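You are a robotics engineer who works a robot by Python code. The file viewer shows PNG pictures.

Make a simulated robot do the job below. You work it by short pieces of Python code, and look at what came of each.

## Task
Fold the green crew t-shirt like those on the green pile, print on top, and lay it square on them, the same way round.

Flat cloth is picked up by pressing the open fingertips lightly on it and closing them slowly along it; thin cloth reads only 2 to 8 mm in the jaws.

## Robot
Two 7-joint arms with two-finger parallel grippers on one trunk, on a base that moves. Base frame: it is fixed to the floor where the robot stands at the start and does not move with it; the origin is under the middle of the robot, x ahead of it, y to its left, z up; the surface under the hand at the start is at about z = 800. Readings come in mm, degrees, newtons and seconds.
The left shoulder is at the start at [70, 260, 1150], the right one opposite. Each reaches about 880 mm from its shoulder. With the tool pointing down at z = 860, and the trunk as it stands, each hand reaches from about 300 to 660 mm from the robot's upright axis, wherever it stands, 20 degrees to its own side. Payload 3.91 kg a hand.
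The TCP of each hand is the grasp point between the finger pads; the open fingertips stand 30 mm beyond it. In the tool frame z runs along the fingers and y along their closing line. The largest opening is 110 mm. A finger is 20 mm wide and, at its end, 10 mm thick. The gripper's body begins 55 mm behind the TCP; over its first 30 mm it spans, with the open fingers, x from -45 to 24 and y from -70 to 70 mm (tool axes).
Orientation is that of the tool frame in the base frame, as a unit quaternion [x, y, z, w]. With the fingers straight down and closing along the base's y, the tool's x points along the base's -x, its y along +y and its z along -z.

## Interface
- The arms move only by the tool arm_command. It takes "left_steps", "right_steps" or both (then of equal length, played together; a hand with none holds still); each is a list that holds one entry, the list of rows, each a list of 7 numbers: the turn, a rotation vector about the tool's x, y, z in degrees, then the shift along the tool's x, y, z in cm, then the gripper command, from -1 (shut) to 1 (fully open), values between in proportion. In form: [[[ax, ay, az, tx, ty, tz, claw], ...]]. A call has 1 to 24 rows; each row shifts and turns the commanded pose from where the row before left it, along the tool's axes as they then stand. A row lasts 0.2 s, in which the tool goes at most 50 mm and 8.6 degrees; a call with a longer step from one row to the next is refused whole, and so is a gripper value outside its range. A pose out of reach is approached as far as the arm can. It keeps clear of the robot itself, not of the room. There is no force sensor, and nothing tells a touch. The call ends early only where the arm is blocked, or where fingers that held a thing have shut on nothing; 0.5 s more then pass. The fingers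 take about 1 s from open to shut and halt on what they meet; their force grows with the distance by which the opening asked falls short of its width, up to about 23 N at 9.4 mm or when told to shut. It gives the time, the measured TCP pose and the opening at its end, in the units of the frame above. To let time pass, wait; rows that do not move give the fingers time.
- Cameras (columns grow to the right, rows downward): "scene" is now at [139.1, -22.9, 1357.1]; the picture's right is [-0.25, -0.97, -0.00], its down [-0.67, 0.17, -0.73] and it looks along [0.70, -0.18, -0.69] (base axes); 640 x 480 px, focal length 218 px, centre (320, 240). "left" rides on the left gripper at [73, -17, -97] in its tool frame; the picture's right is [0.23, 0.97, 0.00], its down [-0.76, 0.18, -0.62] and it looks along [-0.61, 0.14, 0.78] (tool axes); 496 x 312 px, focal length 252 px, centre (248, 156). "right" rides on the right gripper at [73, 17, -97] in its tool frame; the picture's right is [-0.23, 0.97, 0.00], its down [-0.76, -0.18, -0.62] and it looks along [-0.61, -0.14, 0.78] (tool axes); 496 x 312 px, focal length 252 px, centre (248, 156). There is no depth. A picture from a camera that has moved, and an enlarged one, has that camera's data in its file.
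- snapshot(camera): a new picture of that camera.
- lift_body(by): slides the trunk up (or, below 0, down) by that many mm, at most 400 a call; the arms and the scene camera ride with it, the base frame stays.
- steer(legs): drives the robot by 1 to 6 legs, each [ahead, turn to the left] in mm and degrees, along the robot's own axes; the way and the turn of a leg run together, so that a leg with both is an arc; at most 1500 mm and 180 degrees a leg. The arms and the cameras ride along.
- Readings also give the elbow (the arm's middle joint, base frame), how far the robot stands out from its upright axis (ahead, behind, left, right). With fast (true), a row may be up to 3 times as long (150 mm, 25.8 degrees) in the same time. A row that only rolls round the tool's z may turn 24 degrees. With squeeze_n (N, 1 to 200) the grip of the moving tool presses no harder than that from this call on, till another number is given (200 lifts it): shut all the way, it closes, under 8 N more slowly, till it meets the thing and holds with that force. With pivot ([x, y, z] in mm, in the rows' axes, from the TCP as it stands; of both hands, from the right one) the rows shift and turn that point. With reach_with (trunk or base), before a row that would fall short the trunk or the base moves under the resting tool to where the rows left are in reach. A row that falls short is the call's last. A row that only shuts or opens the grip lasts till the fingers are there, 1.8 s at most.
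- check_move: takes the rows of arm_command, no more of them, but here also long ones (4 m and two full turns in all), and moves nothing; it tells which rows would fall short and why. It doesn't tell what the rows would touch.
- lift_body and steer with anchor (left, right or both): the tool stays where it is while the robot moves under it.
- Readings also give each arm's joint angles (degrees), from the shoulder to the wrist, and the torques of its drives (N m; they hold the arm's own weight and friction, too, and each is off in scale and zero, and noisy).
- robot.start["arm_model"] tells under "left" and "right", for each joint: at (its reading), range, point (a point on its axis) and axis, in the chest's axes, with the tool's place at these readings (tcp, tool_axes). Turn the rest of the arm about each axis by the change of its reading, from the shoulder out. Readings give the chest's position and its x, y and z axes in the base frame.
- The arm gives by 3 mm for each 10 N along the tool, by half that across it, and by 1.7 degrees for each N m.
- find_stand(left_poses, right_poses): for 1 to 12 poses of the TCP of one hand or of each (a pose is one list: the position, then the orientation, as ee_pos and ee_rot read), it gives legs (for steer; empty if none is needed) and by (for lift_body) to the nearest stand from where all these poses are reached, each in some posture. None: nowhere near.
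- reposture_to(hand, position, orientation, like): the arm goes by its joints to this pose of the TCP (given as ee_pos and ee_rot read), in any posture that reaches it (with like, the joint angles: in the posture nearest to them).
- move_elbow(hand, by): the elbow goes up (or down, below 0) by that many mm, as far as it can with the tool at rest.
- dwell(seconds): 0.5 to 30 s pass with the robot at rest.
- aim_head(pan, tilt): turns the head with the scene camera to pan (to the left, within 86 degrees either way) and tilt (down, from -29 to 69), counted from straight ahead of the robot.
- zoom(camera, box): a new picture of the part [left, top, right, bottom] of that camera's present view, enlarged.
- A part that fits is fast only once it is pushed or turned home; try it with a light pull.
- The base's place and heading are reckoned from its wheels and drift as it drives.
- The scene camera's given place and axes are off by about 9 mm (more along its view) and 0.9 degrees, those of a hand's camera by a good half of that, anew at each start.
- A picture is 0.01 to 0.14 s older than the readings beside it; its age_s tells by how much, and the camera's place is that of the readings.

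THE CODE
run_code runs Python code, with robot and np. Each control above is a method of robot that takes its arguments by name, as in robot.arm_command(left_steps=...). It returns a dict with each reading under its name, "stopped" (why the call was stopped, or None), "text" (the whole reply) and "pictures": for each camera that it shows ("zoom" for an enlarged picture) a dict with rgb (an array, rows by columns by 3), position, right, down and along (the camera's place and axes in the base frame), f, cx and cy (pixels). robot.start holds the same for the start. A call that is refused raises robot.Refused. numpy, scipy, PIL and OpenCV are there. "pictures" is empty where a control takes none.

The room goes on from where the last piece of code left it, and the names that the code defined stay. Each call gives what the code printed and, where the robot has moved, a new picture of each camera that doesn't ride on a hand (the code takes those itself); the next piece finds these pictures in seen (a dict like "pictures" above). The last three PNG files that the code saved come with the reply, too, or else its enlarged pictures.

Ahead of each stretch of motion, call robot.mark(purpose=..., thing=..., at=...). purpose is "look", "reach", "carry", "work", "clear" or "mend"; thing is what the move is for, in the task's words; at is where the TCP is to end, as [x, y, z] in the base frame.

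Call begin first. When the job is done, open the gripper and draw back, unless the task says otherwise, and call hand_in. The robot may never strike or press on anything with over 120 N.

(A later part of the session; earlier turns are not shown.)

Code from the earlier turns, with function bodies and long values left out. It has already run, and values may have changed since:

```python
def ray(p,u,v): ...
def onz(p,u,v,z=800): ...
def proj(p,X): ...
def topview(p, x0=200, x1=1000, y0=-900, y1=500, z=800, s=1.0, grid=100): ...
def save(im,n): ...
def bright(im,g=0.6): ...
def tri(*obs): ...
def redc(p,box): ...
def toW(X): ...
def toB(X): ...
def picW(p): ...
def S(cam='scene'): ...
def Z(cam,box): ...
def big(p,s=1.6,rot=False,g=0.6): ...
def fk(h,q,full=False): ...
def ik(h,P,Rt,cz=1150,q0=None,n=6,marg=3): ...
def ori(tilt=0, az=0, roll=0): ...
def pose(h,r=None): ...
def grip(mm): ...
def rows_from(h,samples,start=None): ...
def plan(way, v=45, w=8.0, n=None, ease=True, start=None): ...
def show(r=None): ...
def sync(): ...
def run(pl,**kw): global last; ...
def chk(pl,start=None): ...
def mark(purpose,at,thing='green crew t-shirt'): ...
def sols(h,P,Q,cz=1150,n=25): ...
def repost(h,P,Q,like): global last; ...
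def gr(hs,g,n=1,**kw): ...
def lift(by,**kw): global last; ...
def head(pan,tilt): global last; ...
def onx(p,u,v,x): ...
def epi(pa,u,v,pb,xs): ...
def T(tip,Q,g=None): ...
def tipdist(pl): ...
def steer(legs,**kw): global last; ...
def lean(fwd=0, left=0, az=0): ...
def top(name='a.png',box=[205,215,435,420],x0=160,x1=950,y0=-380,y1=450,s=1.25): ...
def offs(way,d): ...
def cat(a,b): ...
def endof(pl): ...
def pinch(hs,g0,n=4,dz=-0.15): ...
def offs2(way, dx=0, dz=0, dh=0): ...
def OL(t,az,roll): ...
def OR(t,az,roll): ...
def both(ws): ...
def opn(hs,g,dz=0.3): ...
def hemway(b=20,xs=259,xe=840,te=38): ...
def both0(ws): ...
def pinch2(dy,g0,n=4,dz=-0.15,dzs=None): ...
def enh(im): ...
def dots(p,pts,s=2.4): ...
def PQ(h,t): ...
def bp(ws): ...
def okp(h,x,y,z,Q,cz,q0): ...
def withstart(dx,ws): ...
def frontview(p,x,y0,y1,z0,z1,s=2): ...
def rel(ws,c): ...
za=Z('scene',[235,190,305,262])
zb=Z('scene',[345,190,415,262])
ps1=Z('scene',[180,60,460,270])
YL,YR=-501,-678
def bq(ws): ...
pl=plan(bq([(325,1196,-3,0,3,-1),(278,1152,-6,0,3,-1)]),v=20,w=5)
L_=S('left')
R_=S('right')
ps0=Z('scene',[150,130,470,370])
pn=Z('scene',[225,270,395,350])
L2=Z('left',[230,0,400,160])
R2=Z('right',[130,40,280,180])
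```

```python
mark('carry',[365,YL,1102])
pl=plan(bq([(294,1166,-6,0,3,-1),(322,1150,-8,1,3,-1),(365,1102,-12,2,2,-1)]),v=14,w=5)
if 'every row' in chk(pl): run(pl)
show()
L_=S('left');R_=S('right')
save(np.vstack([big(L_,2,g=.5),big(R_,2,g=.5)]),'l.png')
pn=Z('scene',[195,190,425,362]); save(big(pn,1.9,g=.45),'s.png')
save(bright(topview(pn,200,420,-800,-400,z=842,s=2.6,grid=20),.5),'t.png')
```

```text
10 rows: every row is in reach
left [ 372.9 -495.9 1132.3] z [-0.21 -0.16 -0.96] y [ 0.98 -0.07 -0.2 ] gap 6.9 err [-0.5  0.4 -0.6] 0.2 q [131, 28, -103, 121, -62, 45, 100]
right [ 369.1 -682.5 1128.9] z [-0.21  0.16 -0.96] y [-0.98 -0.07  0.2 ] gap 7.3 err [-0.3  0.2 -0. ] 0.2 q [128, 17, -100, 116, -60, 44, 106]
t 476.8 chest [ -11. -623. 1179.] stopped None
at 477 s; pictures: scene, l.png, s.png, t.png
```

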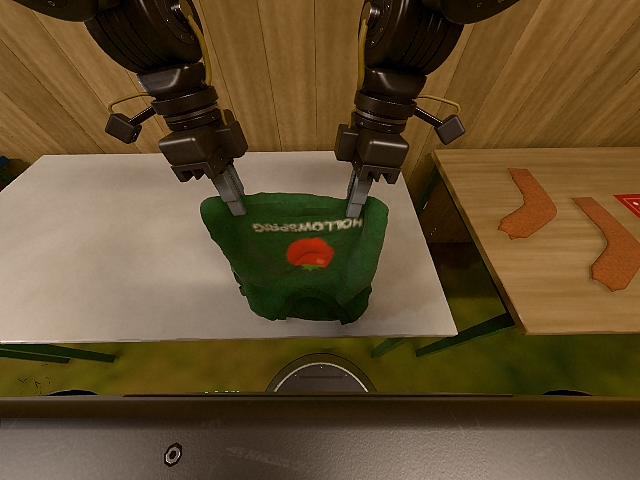

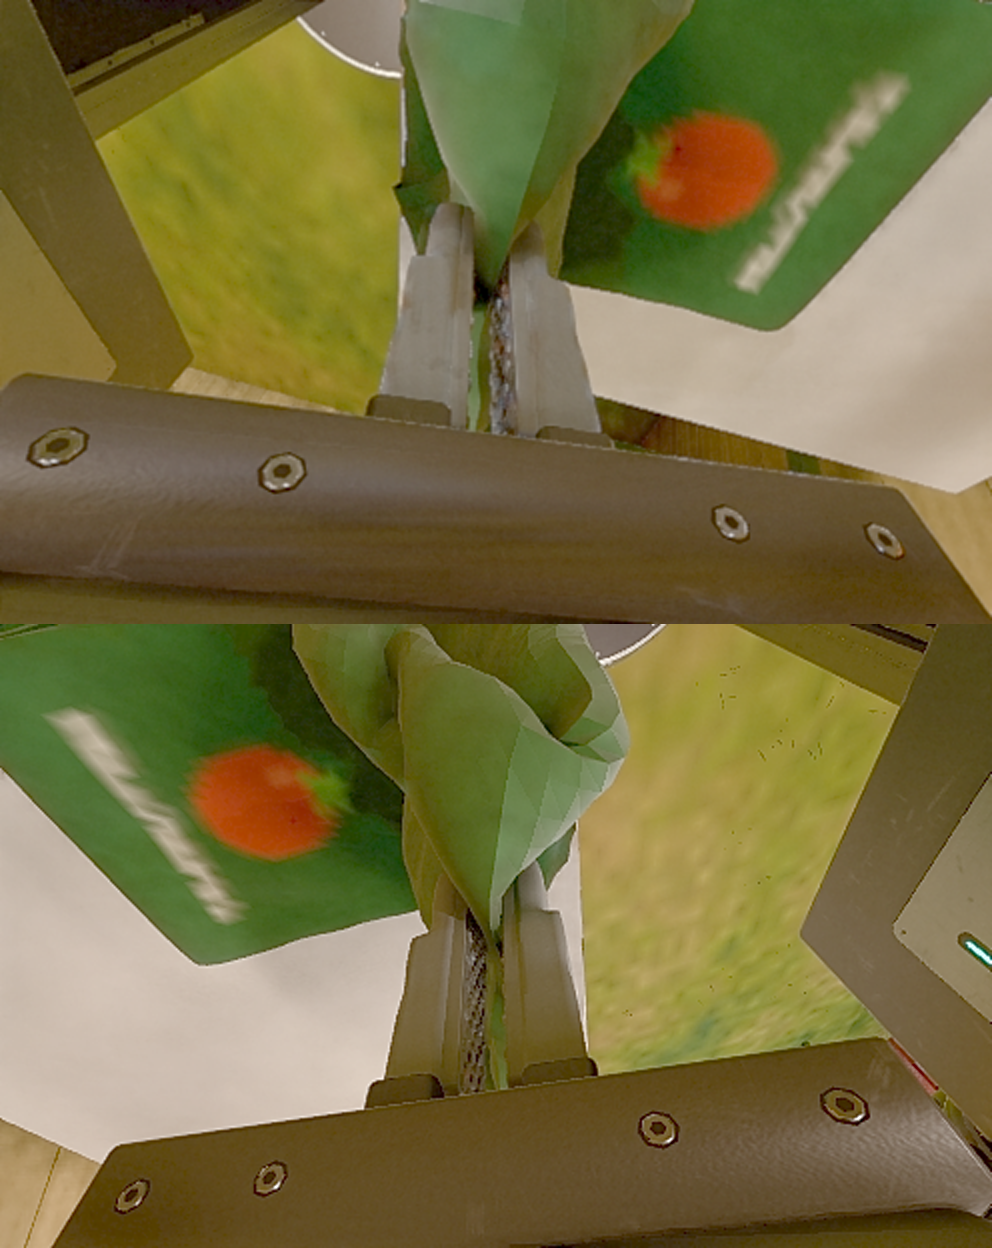

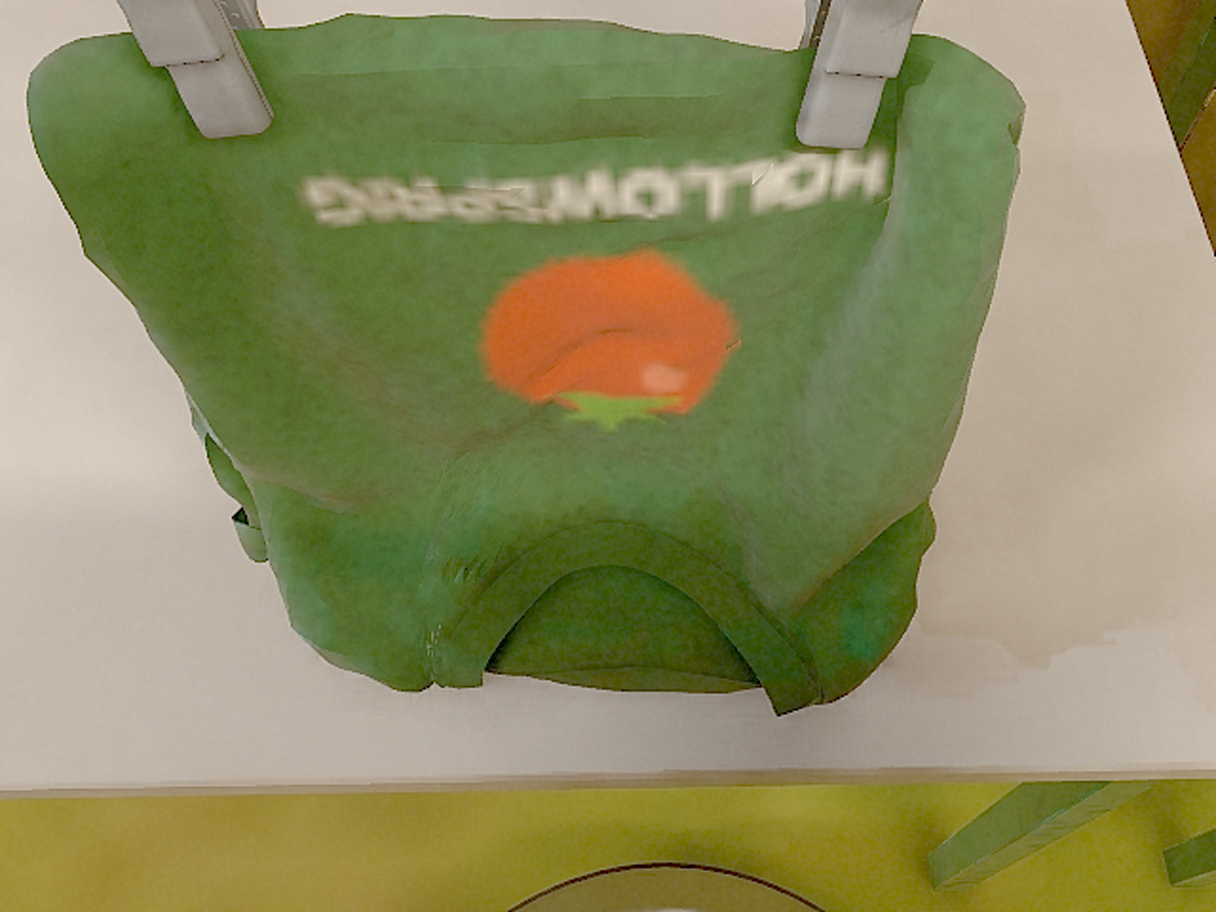

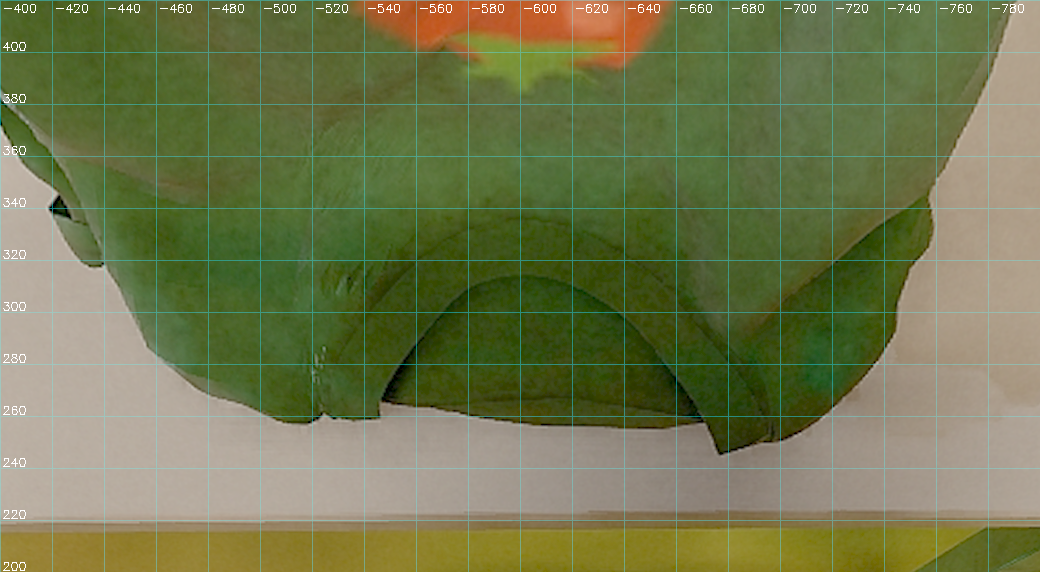

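```python
mark('carry',[455,YL,1040])
pl=plan(bq([(415,1076,-15,2,2,-1),(455,1040,-17,2,2,-1)]),v=16,w=5)
if 'every row' in chk(pl): run(pl)
show()
L_=S('left');R_=S('right')
save(np.vstack([big(L_,2,g=.5),big(R_,2,g=.5)]),'l.png')
pn=Z('scene',[200,180,420,345]); save(big(pn,1.9,g=.45),'s.png')
save(bright(topview(pn,220,480,-800,-400,z=848,s=2.6,grid=20),.5),'t.png')
```

```text
9 rows: every row is in reach
left [ 465.7 -496.1 1070.4] z [-0.29 -0.16 -0.94] y [ 0.96 -0.08 -0.28] gap 6.9 err [-0.2  0.2  0.1] 0.3 q [123, 20, -116, 100, -64, 47, 79]
right [ 461.4 -682.5 1066. ] z [-0.29  0.16 -0.94] y [-0.96 -0.07  0.29] gap 7.3 err [-0.4  0.2 -0.3] 0.2 q [121, 11, -113, 95, -61, 47, 86]
t 479.5 chest [ -11. -623. 1179.] stopped None
at 480 s; pictures: scene, l.png, s.png, t.png
```

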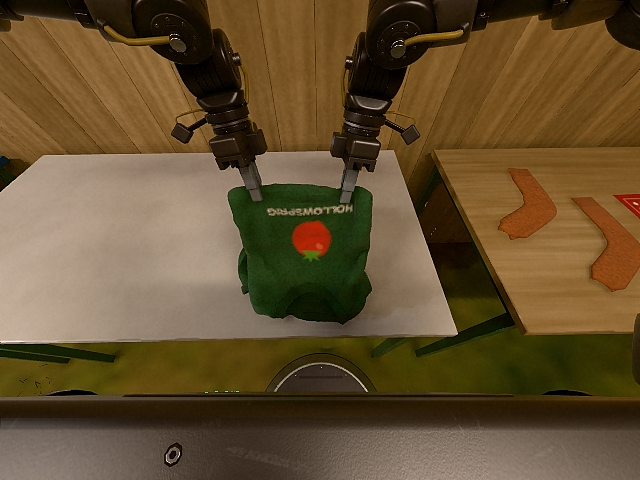

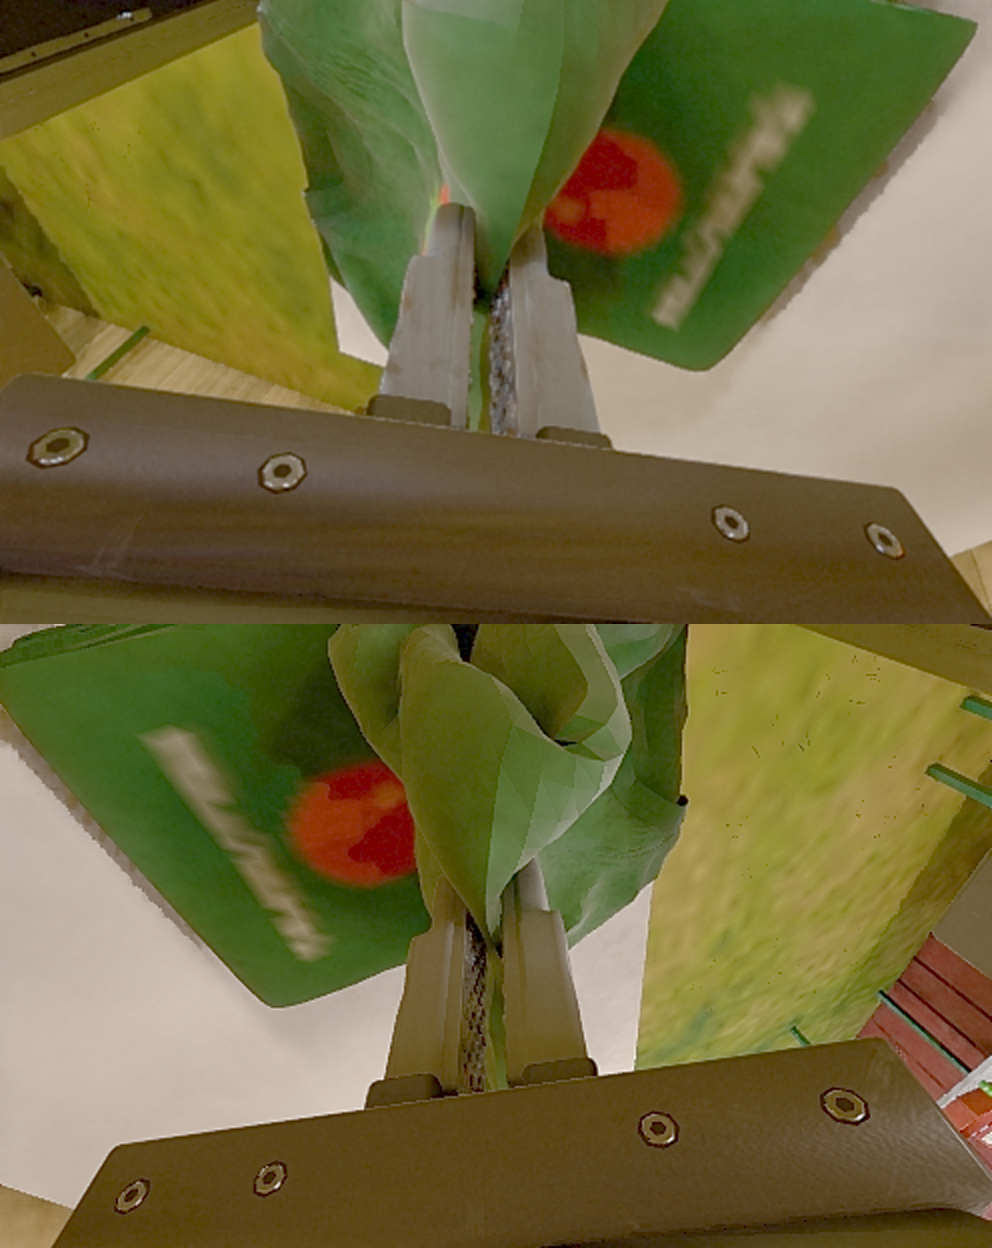

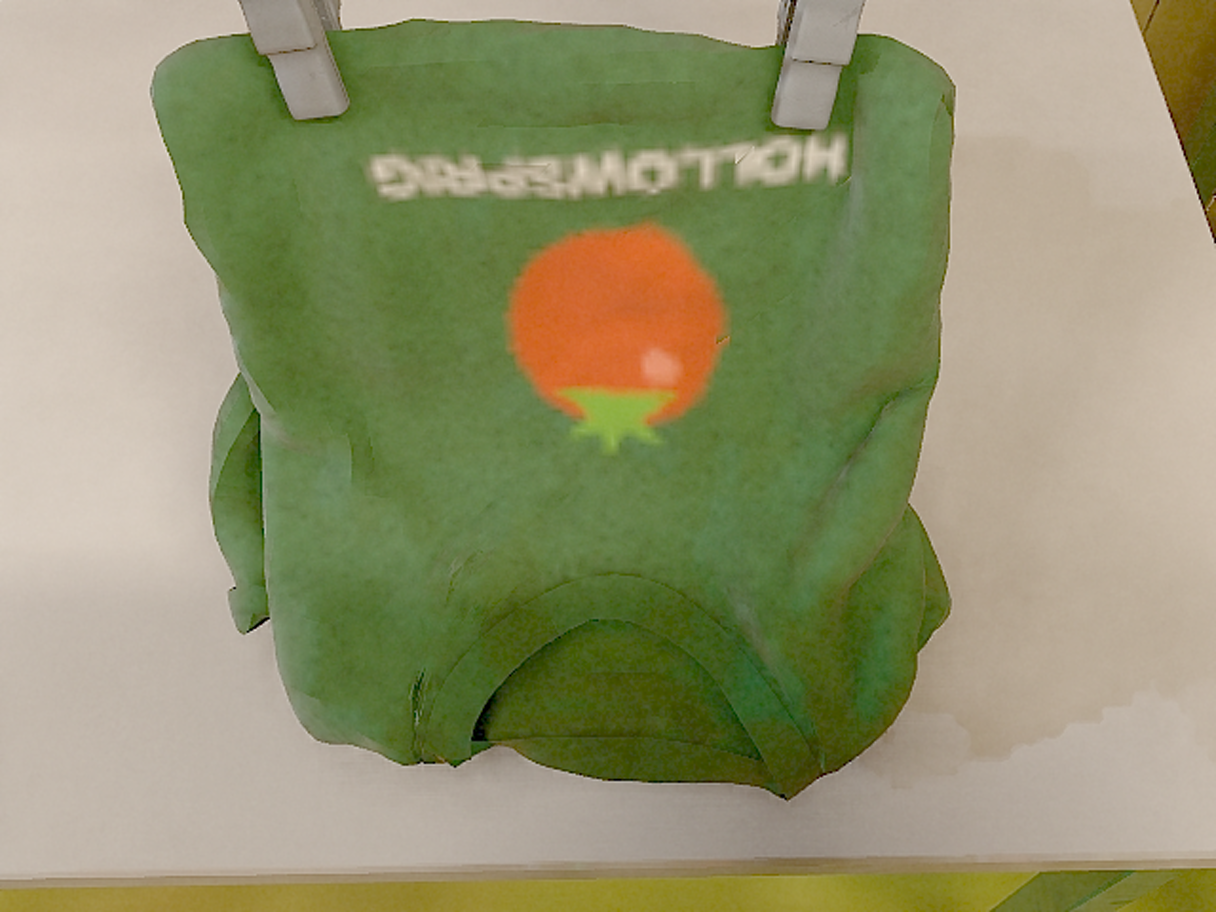

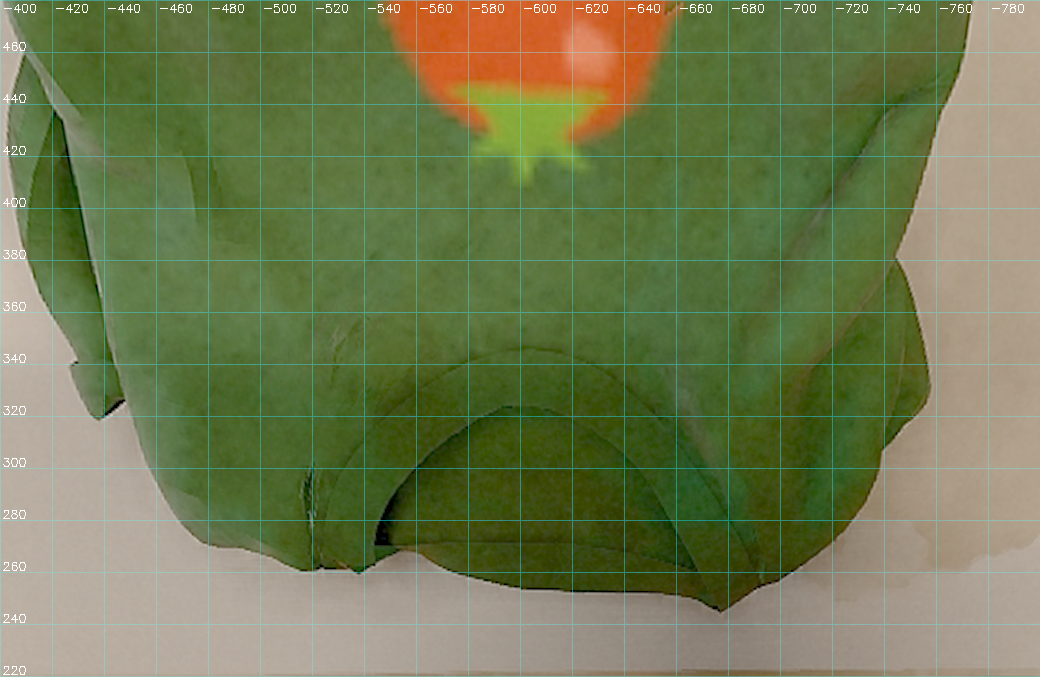

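```python
mark('carry',[505,YL,1018])
pl=plan(bq([(505,1018,-19,2,2,-1)]),v=14,w=5)
if 'every row' in chk(pl): run(pl)
show()
L_=S('left');R_=S('right')
save(np.vstack([big(L_,2,g=.5),big(R_,2,g=.5)]),'l.png')
pn=Z('scene',[200,170,420,335]); save(big(pn,1.9,g=.45),'s.png')
save(bright(topview(pn,220,520,-800,-380,z=848,s=2.6,grid=20),.5),'t.png')
```

```text
5 rows: every row is in reach
left [ 516.5 -496.2 1047.7] z [-0.32 -0.16 -0.93] y [ 0.95 -0.08 -0.32] gap 6.9 err [-0.3  0.  -0.3] 0.4 q [120, 14, -122, 84, -65, 52, 68]
right [ 512.5 -682.3 1043.7] z [-0.33  0.16 -0.93] y [-0.94 -0.07  0.32] gap 7.3 err [-0.3  0.4 -0.3] 0.5 q [118, 5, -121, 79, -61, 54, 75]
t 481.7 chest [ -11. -623. 1179.] stopped None
at 482 s; pictures: scene, l.png, s.png, t.png
```

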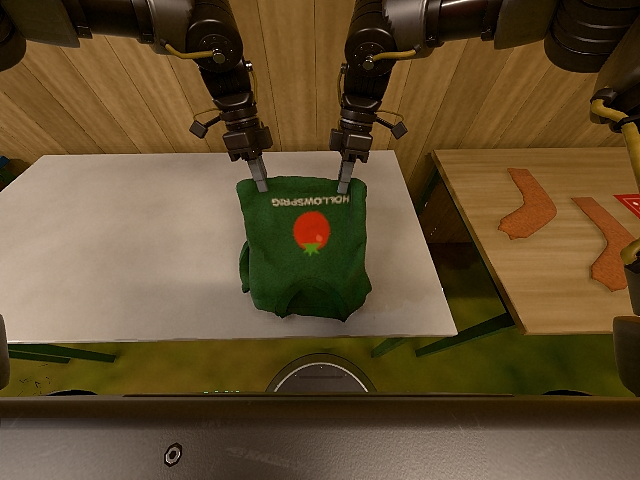

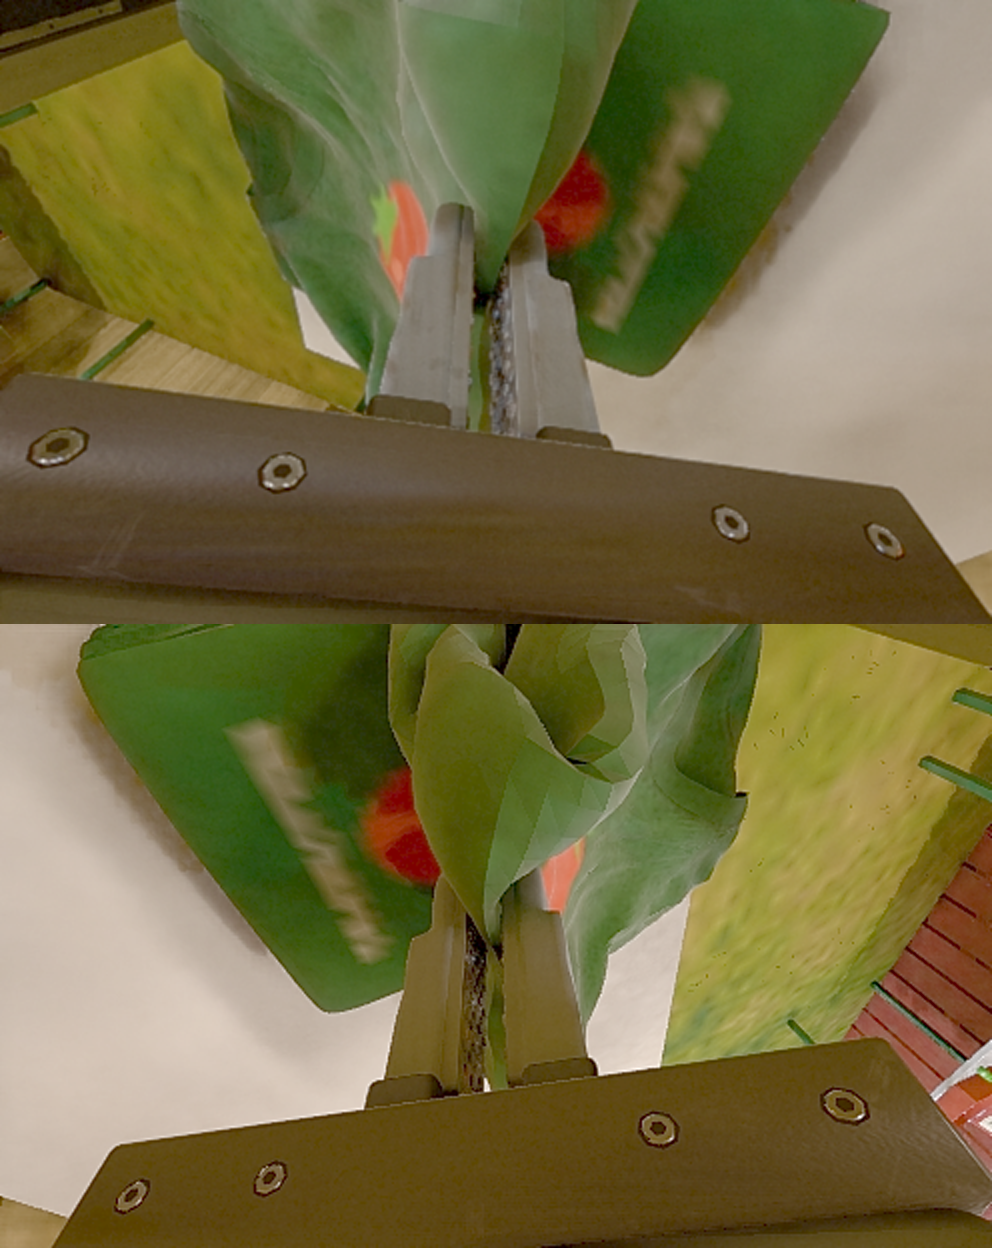

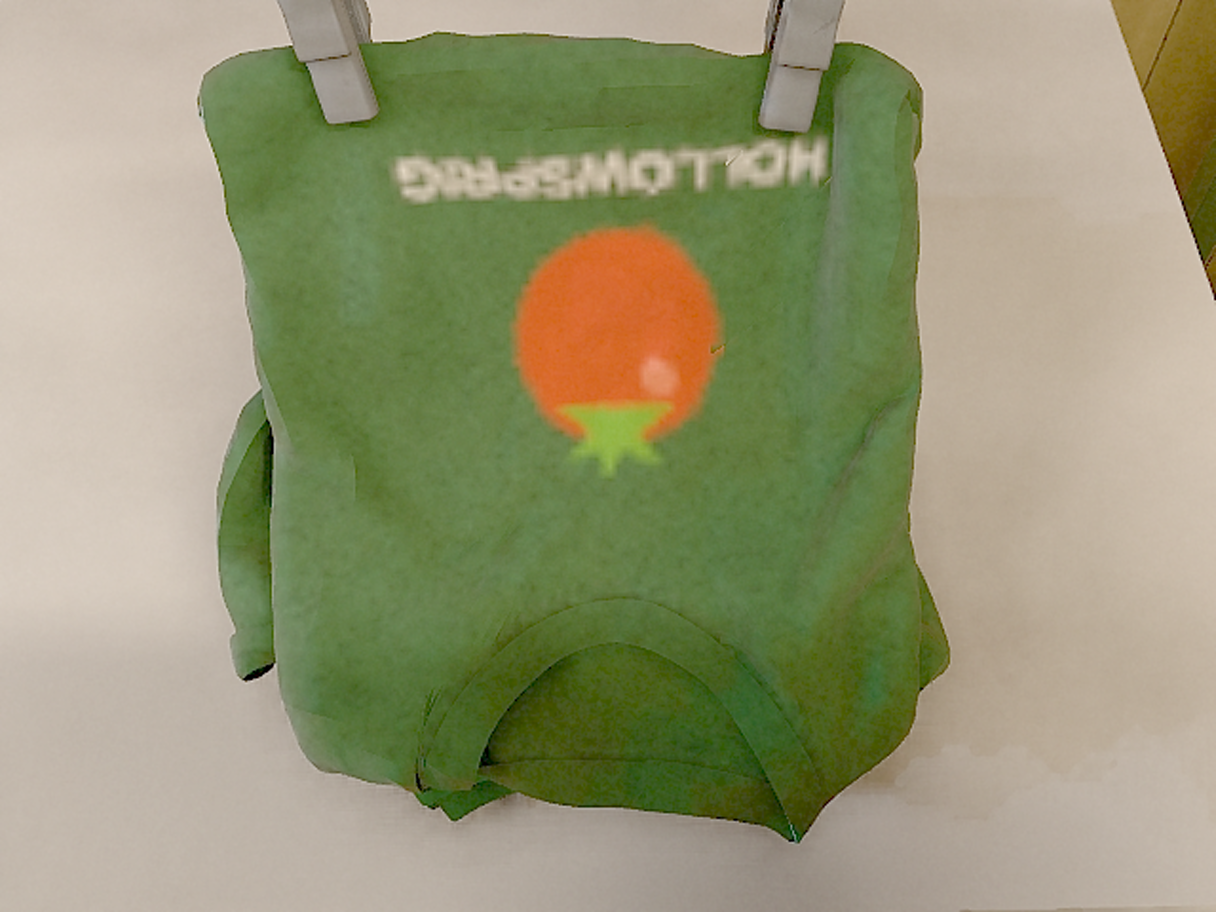

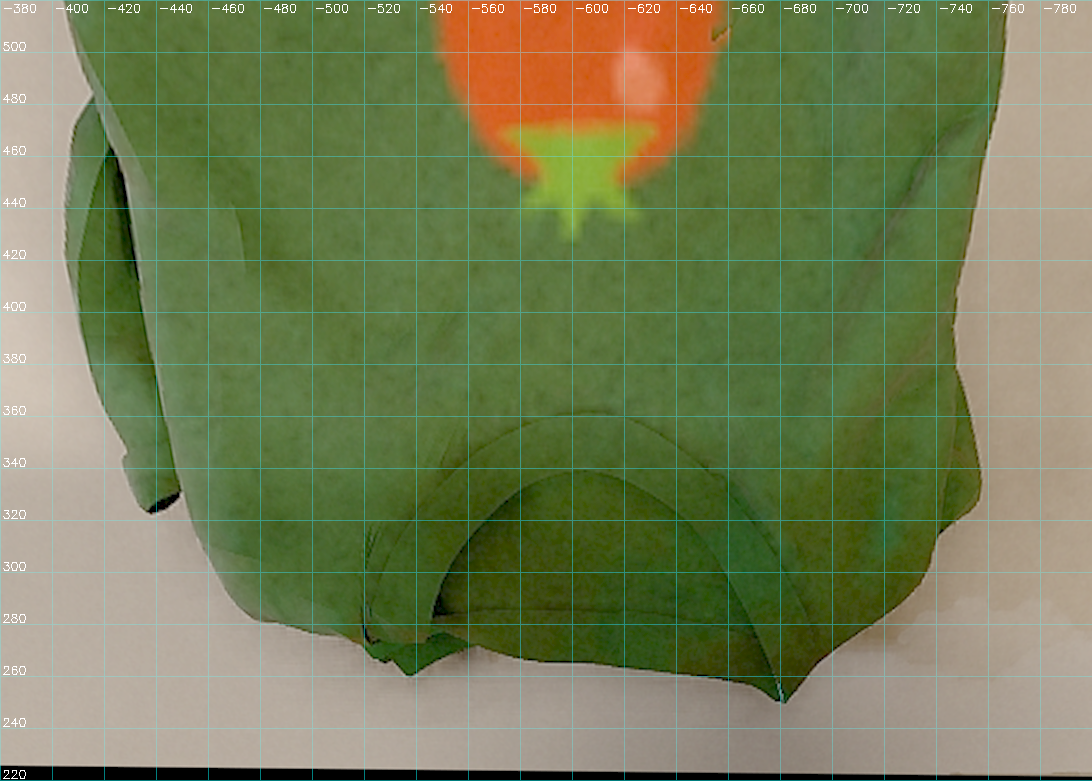

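```python
mark('carry',[552,YL,985])
YL,YR=-503,-680
pl=plan(bq([(552,985,-19,2,1,-1)]),v=14,w=5)
if 'every row' in chk(pl): run(pl)
show()
L_=S('left');R_=S('right')
save(np.vstack([big(L_,2,g=.5),big(R_,2,g=.5)]),'l.png')
pn=Z('scene',[200,170,420,335]); save(big(pn,1.9,g=.45),'s.png')
save(bright(topview(pn,220,560,-800,-380,z=848,s=2.6,grid=20),.5),'t.png')
```

```text
6 rows: every row is in reach
left [ 563.  -497.7 1014. ] z [-0.32 -0.16 -0.93] y [ 0.95 -0.08 -0.32] gap 6.9 err [-0.8  0.6  0. ] 0.4 q [115, 7, -130, 70, -64, 57, 59]
right [ 558.9 -684.1 1012. ] z [-0.33  0.16 -0.93] y [-0.94 -0.07  0.32] gap 7.3 err [-0.9  0.6  0. ] 0.5 q [114, -2, -130, 64, -60, 60, 66]
t 483.6 chest [ -11. -623. 1179.] stopped None
at 484 s; pictures: scene, l.png, s.png, t.png
```

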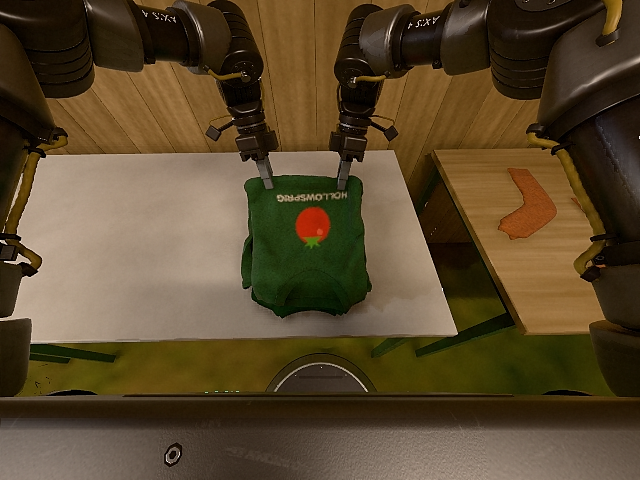

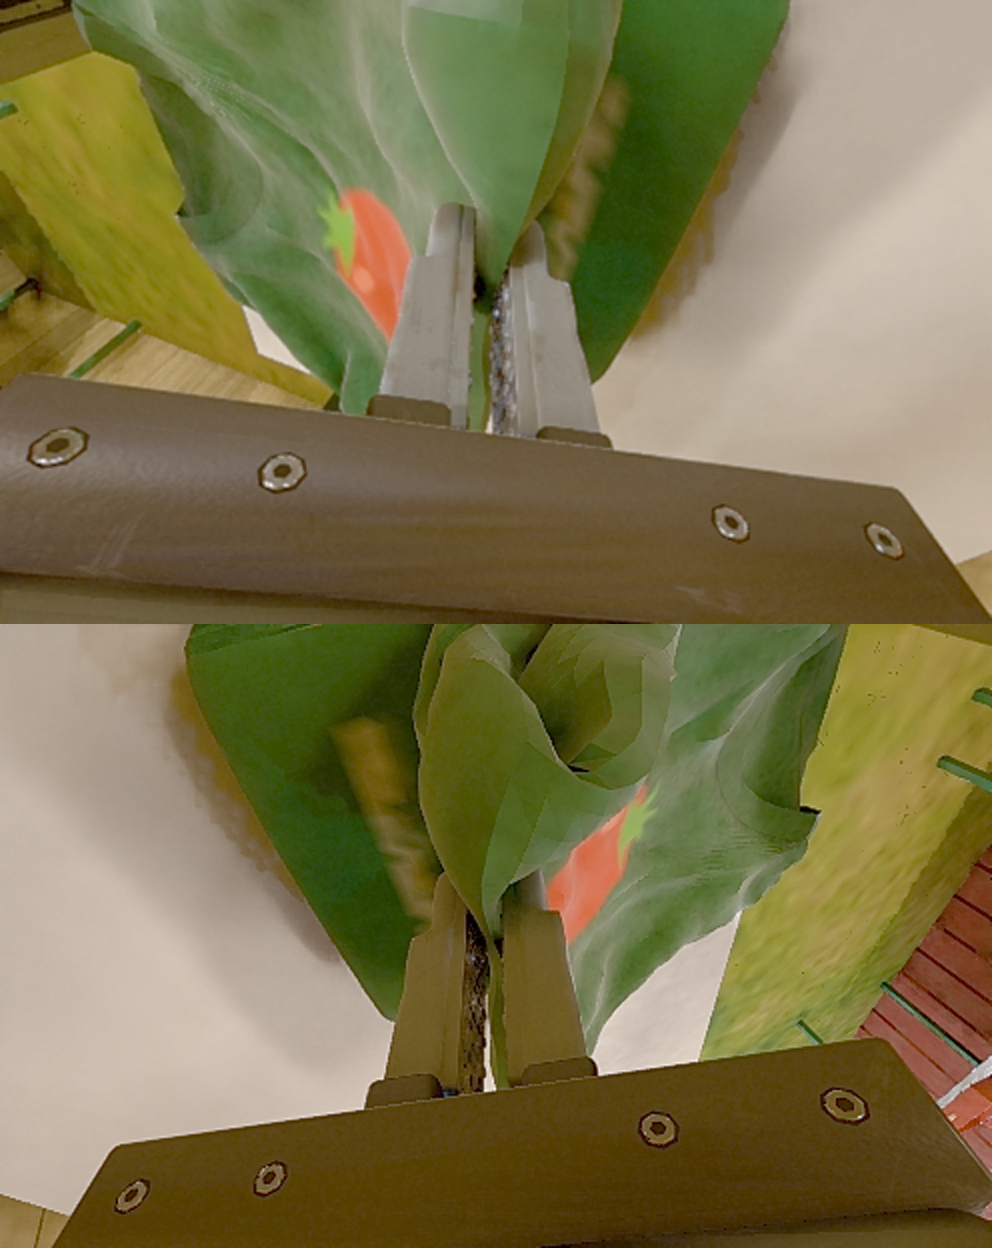

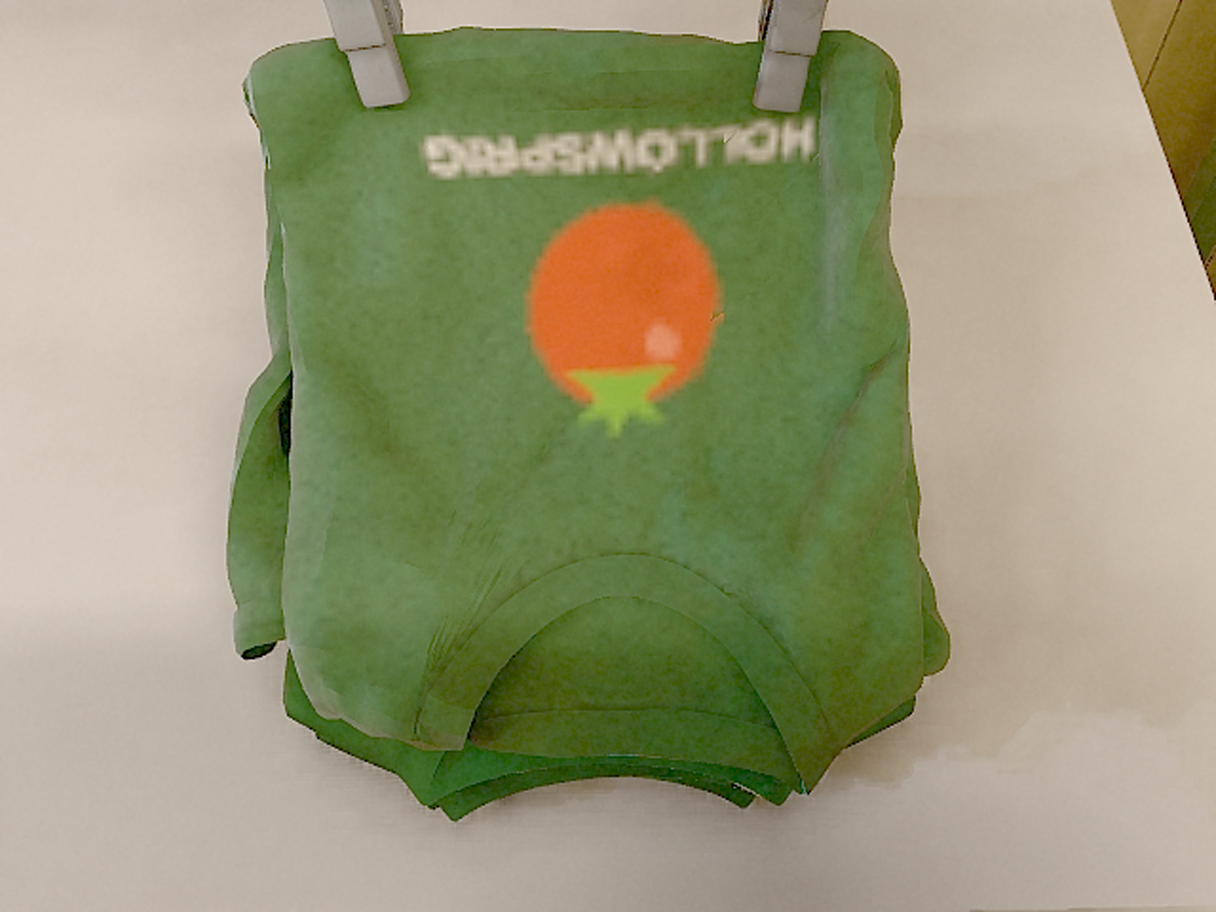

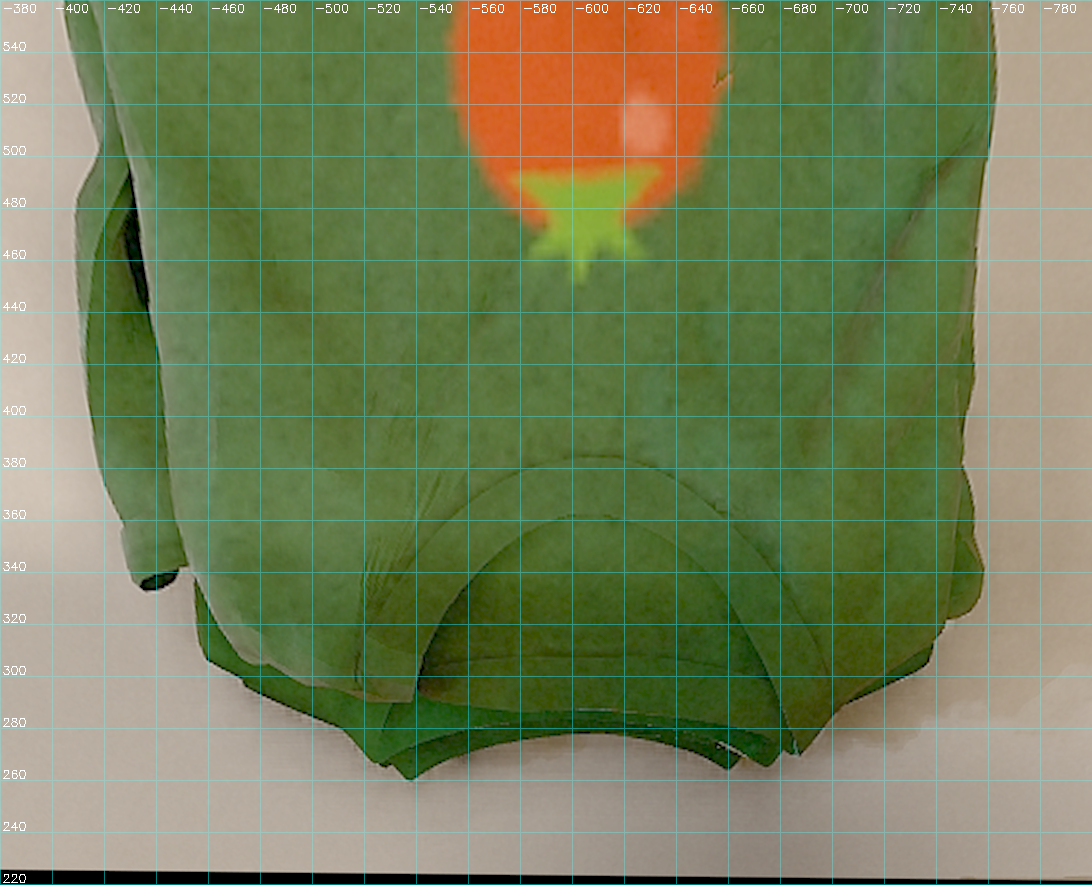

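```python
za=Z('scene',[238,275,308,327]);zb=Z('scene',[310,275,380,327])
save(np.hstack([big(za,1.25,g=.45),big(zb,1.25,g=.45)]),'s.png')
save(np.hstack([big(Z('left',[20,0,170,150]),1.4,g=.45),big(Z('right',[330,40,450,160]),1.4,g=.45)]),'l.png')
```

```text
at 488 s; pictures: s.png, l.png
```

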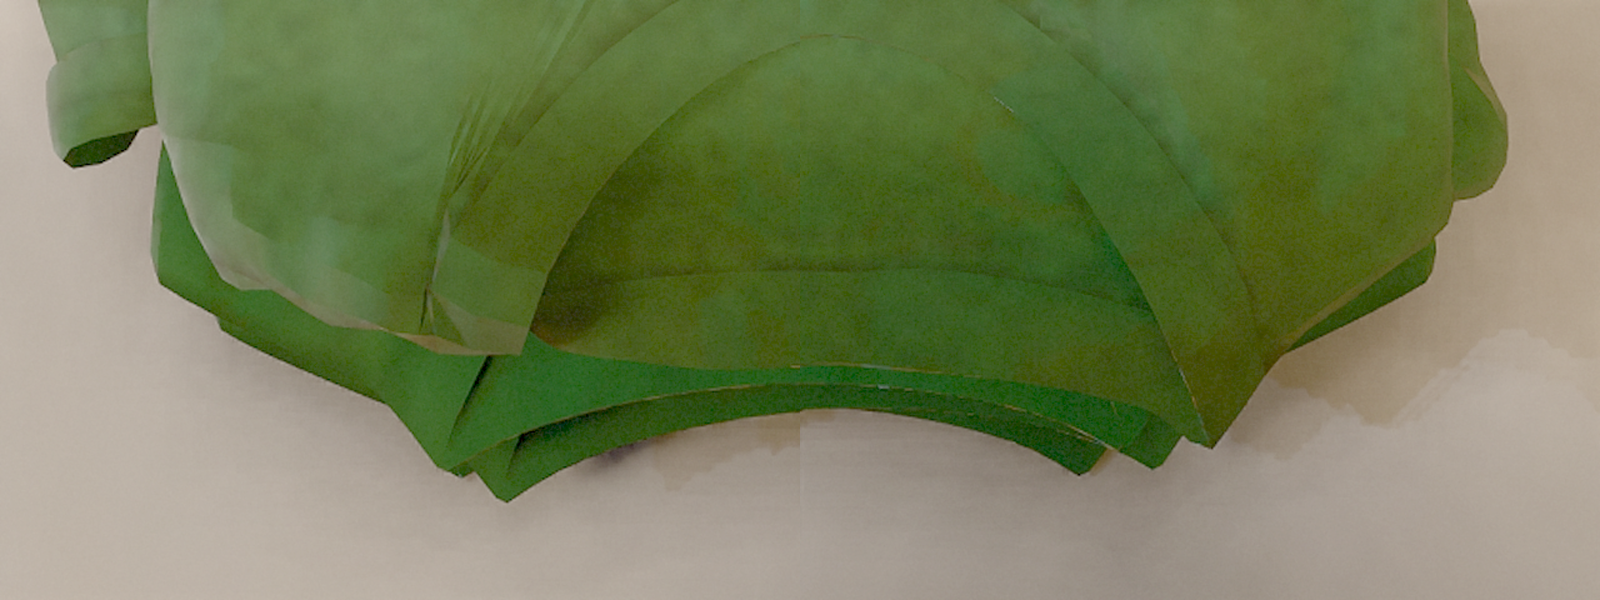

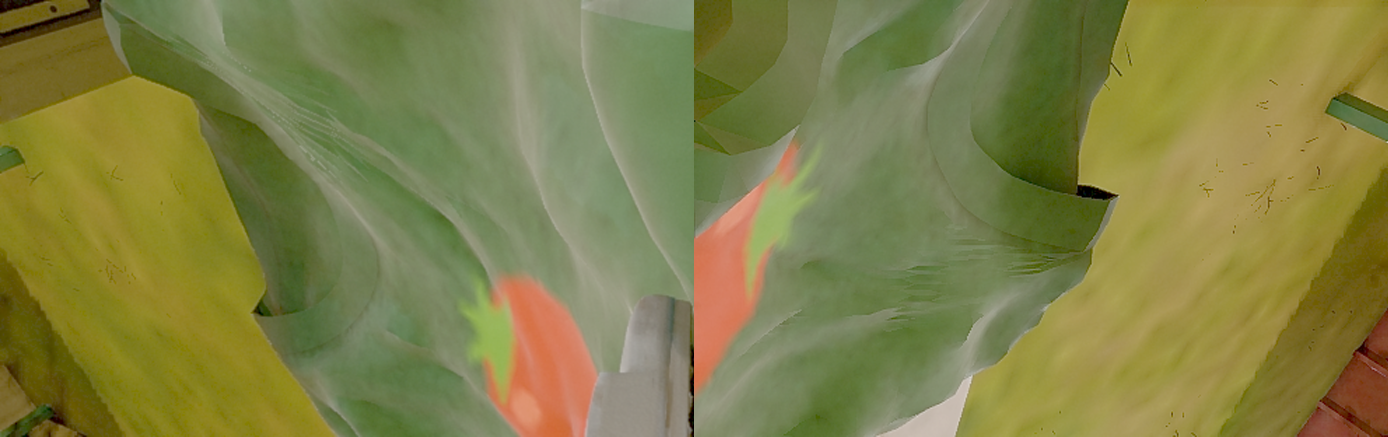

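```python
YL,YR=-502,-679
mark('mend',[300,YL,1212])
pl=plan(bq([(455,1088,-15,2,2,-1),(365,1178,-8,1,3,-1),(305,1212,-4,0,3,-1)]),v=24,w=5)
if 'every row' in chk(pl): run(pl)
show()
L_=S('left');R_=S('right')
save(np.vstack([big(L_,2,g=.5),big(R_,2,g=.5)]),'l.png')
pn=Z('scene',[160,130,460,355]); save(big(pn,1.9,g=.45),'s.png')
```

```text
16 rows: every row is in reach
left [ 307.1 -495.9 1244.7] z [-0.07 -0.16 -0.98] y [ 1.   -0.07 -0.06] gap 6.9 err [-0.2  1.3  0.2] 0.3 q [146, 30, -91, 124, -66, 57, 109]
right [ 307.8 -683.1 1238.7] z [-0.08  0.16 -0.98] y [-1.   -0.07  0.07] gap 7.3 err [0.5 0.6 0.2] 0.3 q [142, 20, -87, 119, -64, 53, 114]
t 491.9 chest [ -10. -623. 1180.] stopped None
at 493 s; pictures: scene, l.png, s.png
```

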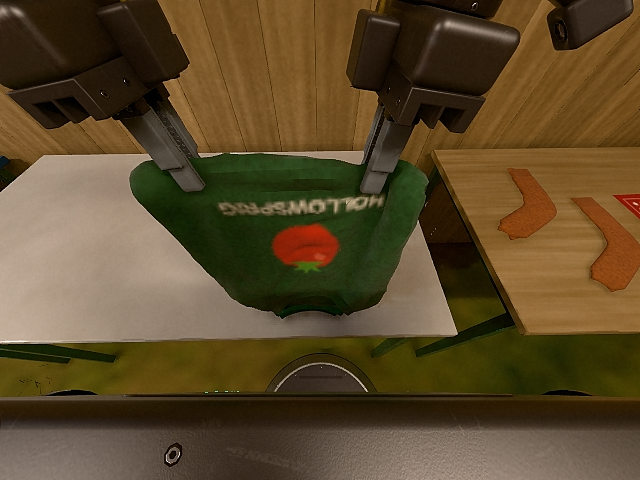

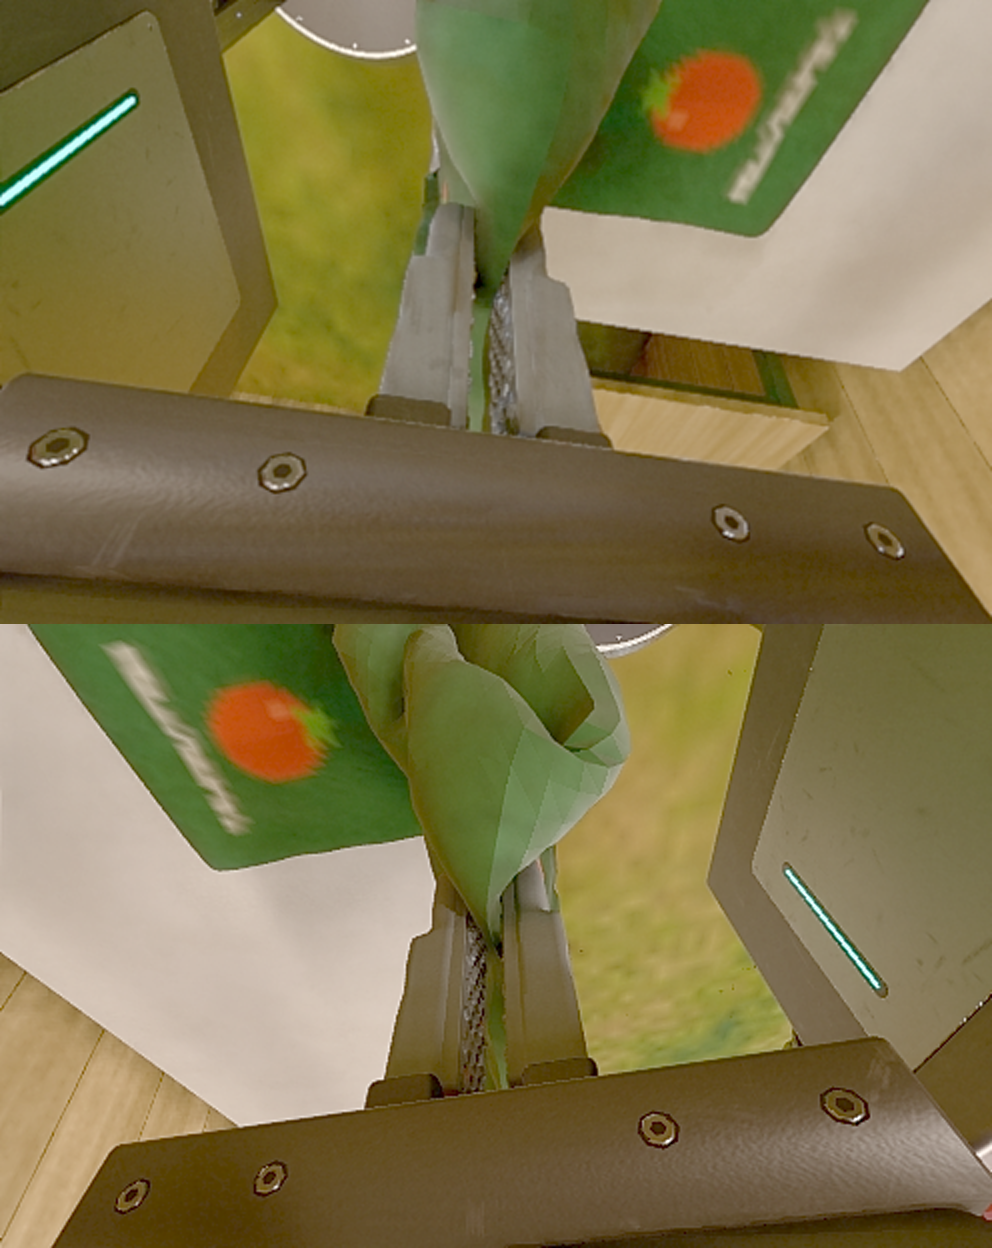

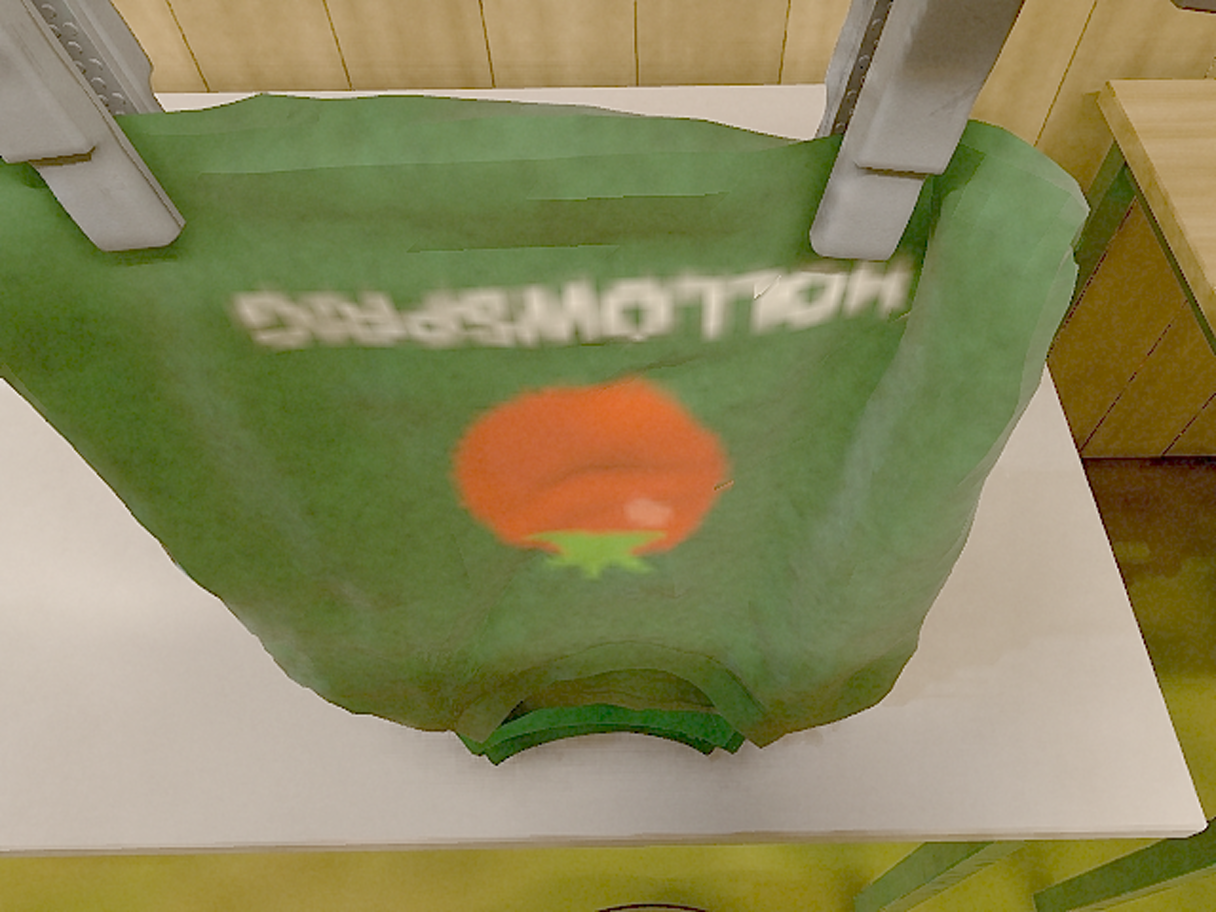

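```python
mark('carry',[455,YL,1042])
pl=plan(bq([(276,1202,-6,0,3,-1),(268,1172,-7,0,3,-1),(276,1152,-7,0,3,-1),(318,1143,-9,1,3,-1),(372,1106,-12,2,2,-1),(455,1046,-17,2,2,-1)]),v=15,w=5)
if 'every row' in chk(pl): run(pl)
show()
pn=Z('scene',[200,180,420,345]); save(big(pn,1.9,g=.45),'s.png')
save(bright(topview(pn,220,480,-800,-400,z=848,s=2.6,grid=20),.5),'t.png')
```

```text
22 rows: every row is in reach
left [ 465.4 -496.7 1075.9] z [-0.29 -0.16 -0.94] y [ 0.96 -0.08 -0.28] gap 6.9 err [-0.4  0.5 -0.4] 0.3 q [123, 20, -114, 99, -66, 47, 79]
right [ 461.9 -683.6 1071.7] z [-0.29  0.16 -0.94] y [-0.96 -0.07  0.28] gap 7.3 err [ 0.1  0.1 -0.6] 0.4 q [120, 11, -110, 94, -64, 46, 84]
t 497.5 chest [ -11. -623. 1179.] stopped None
at 498 s; pictures: scene, s.png, t.png
```

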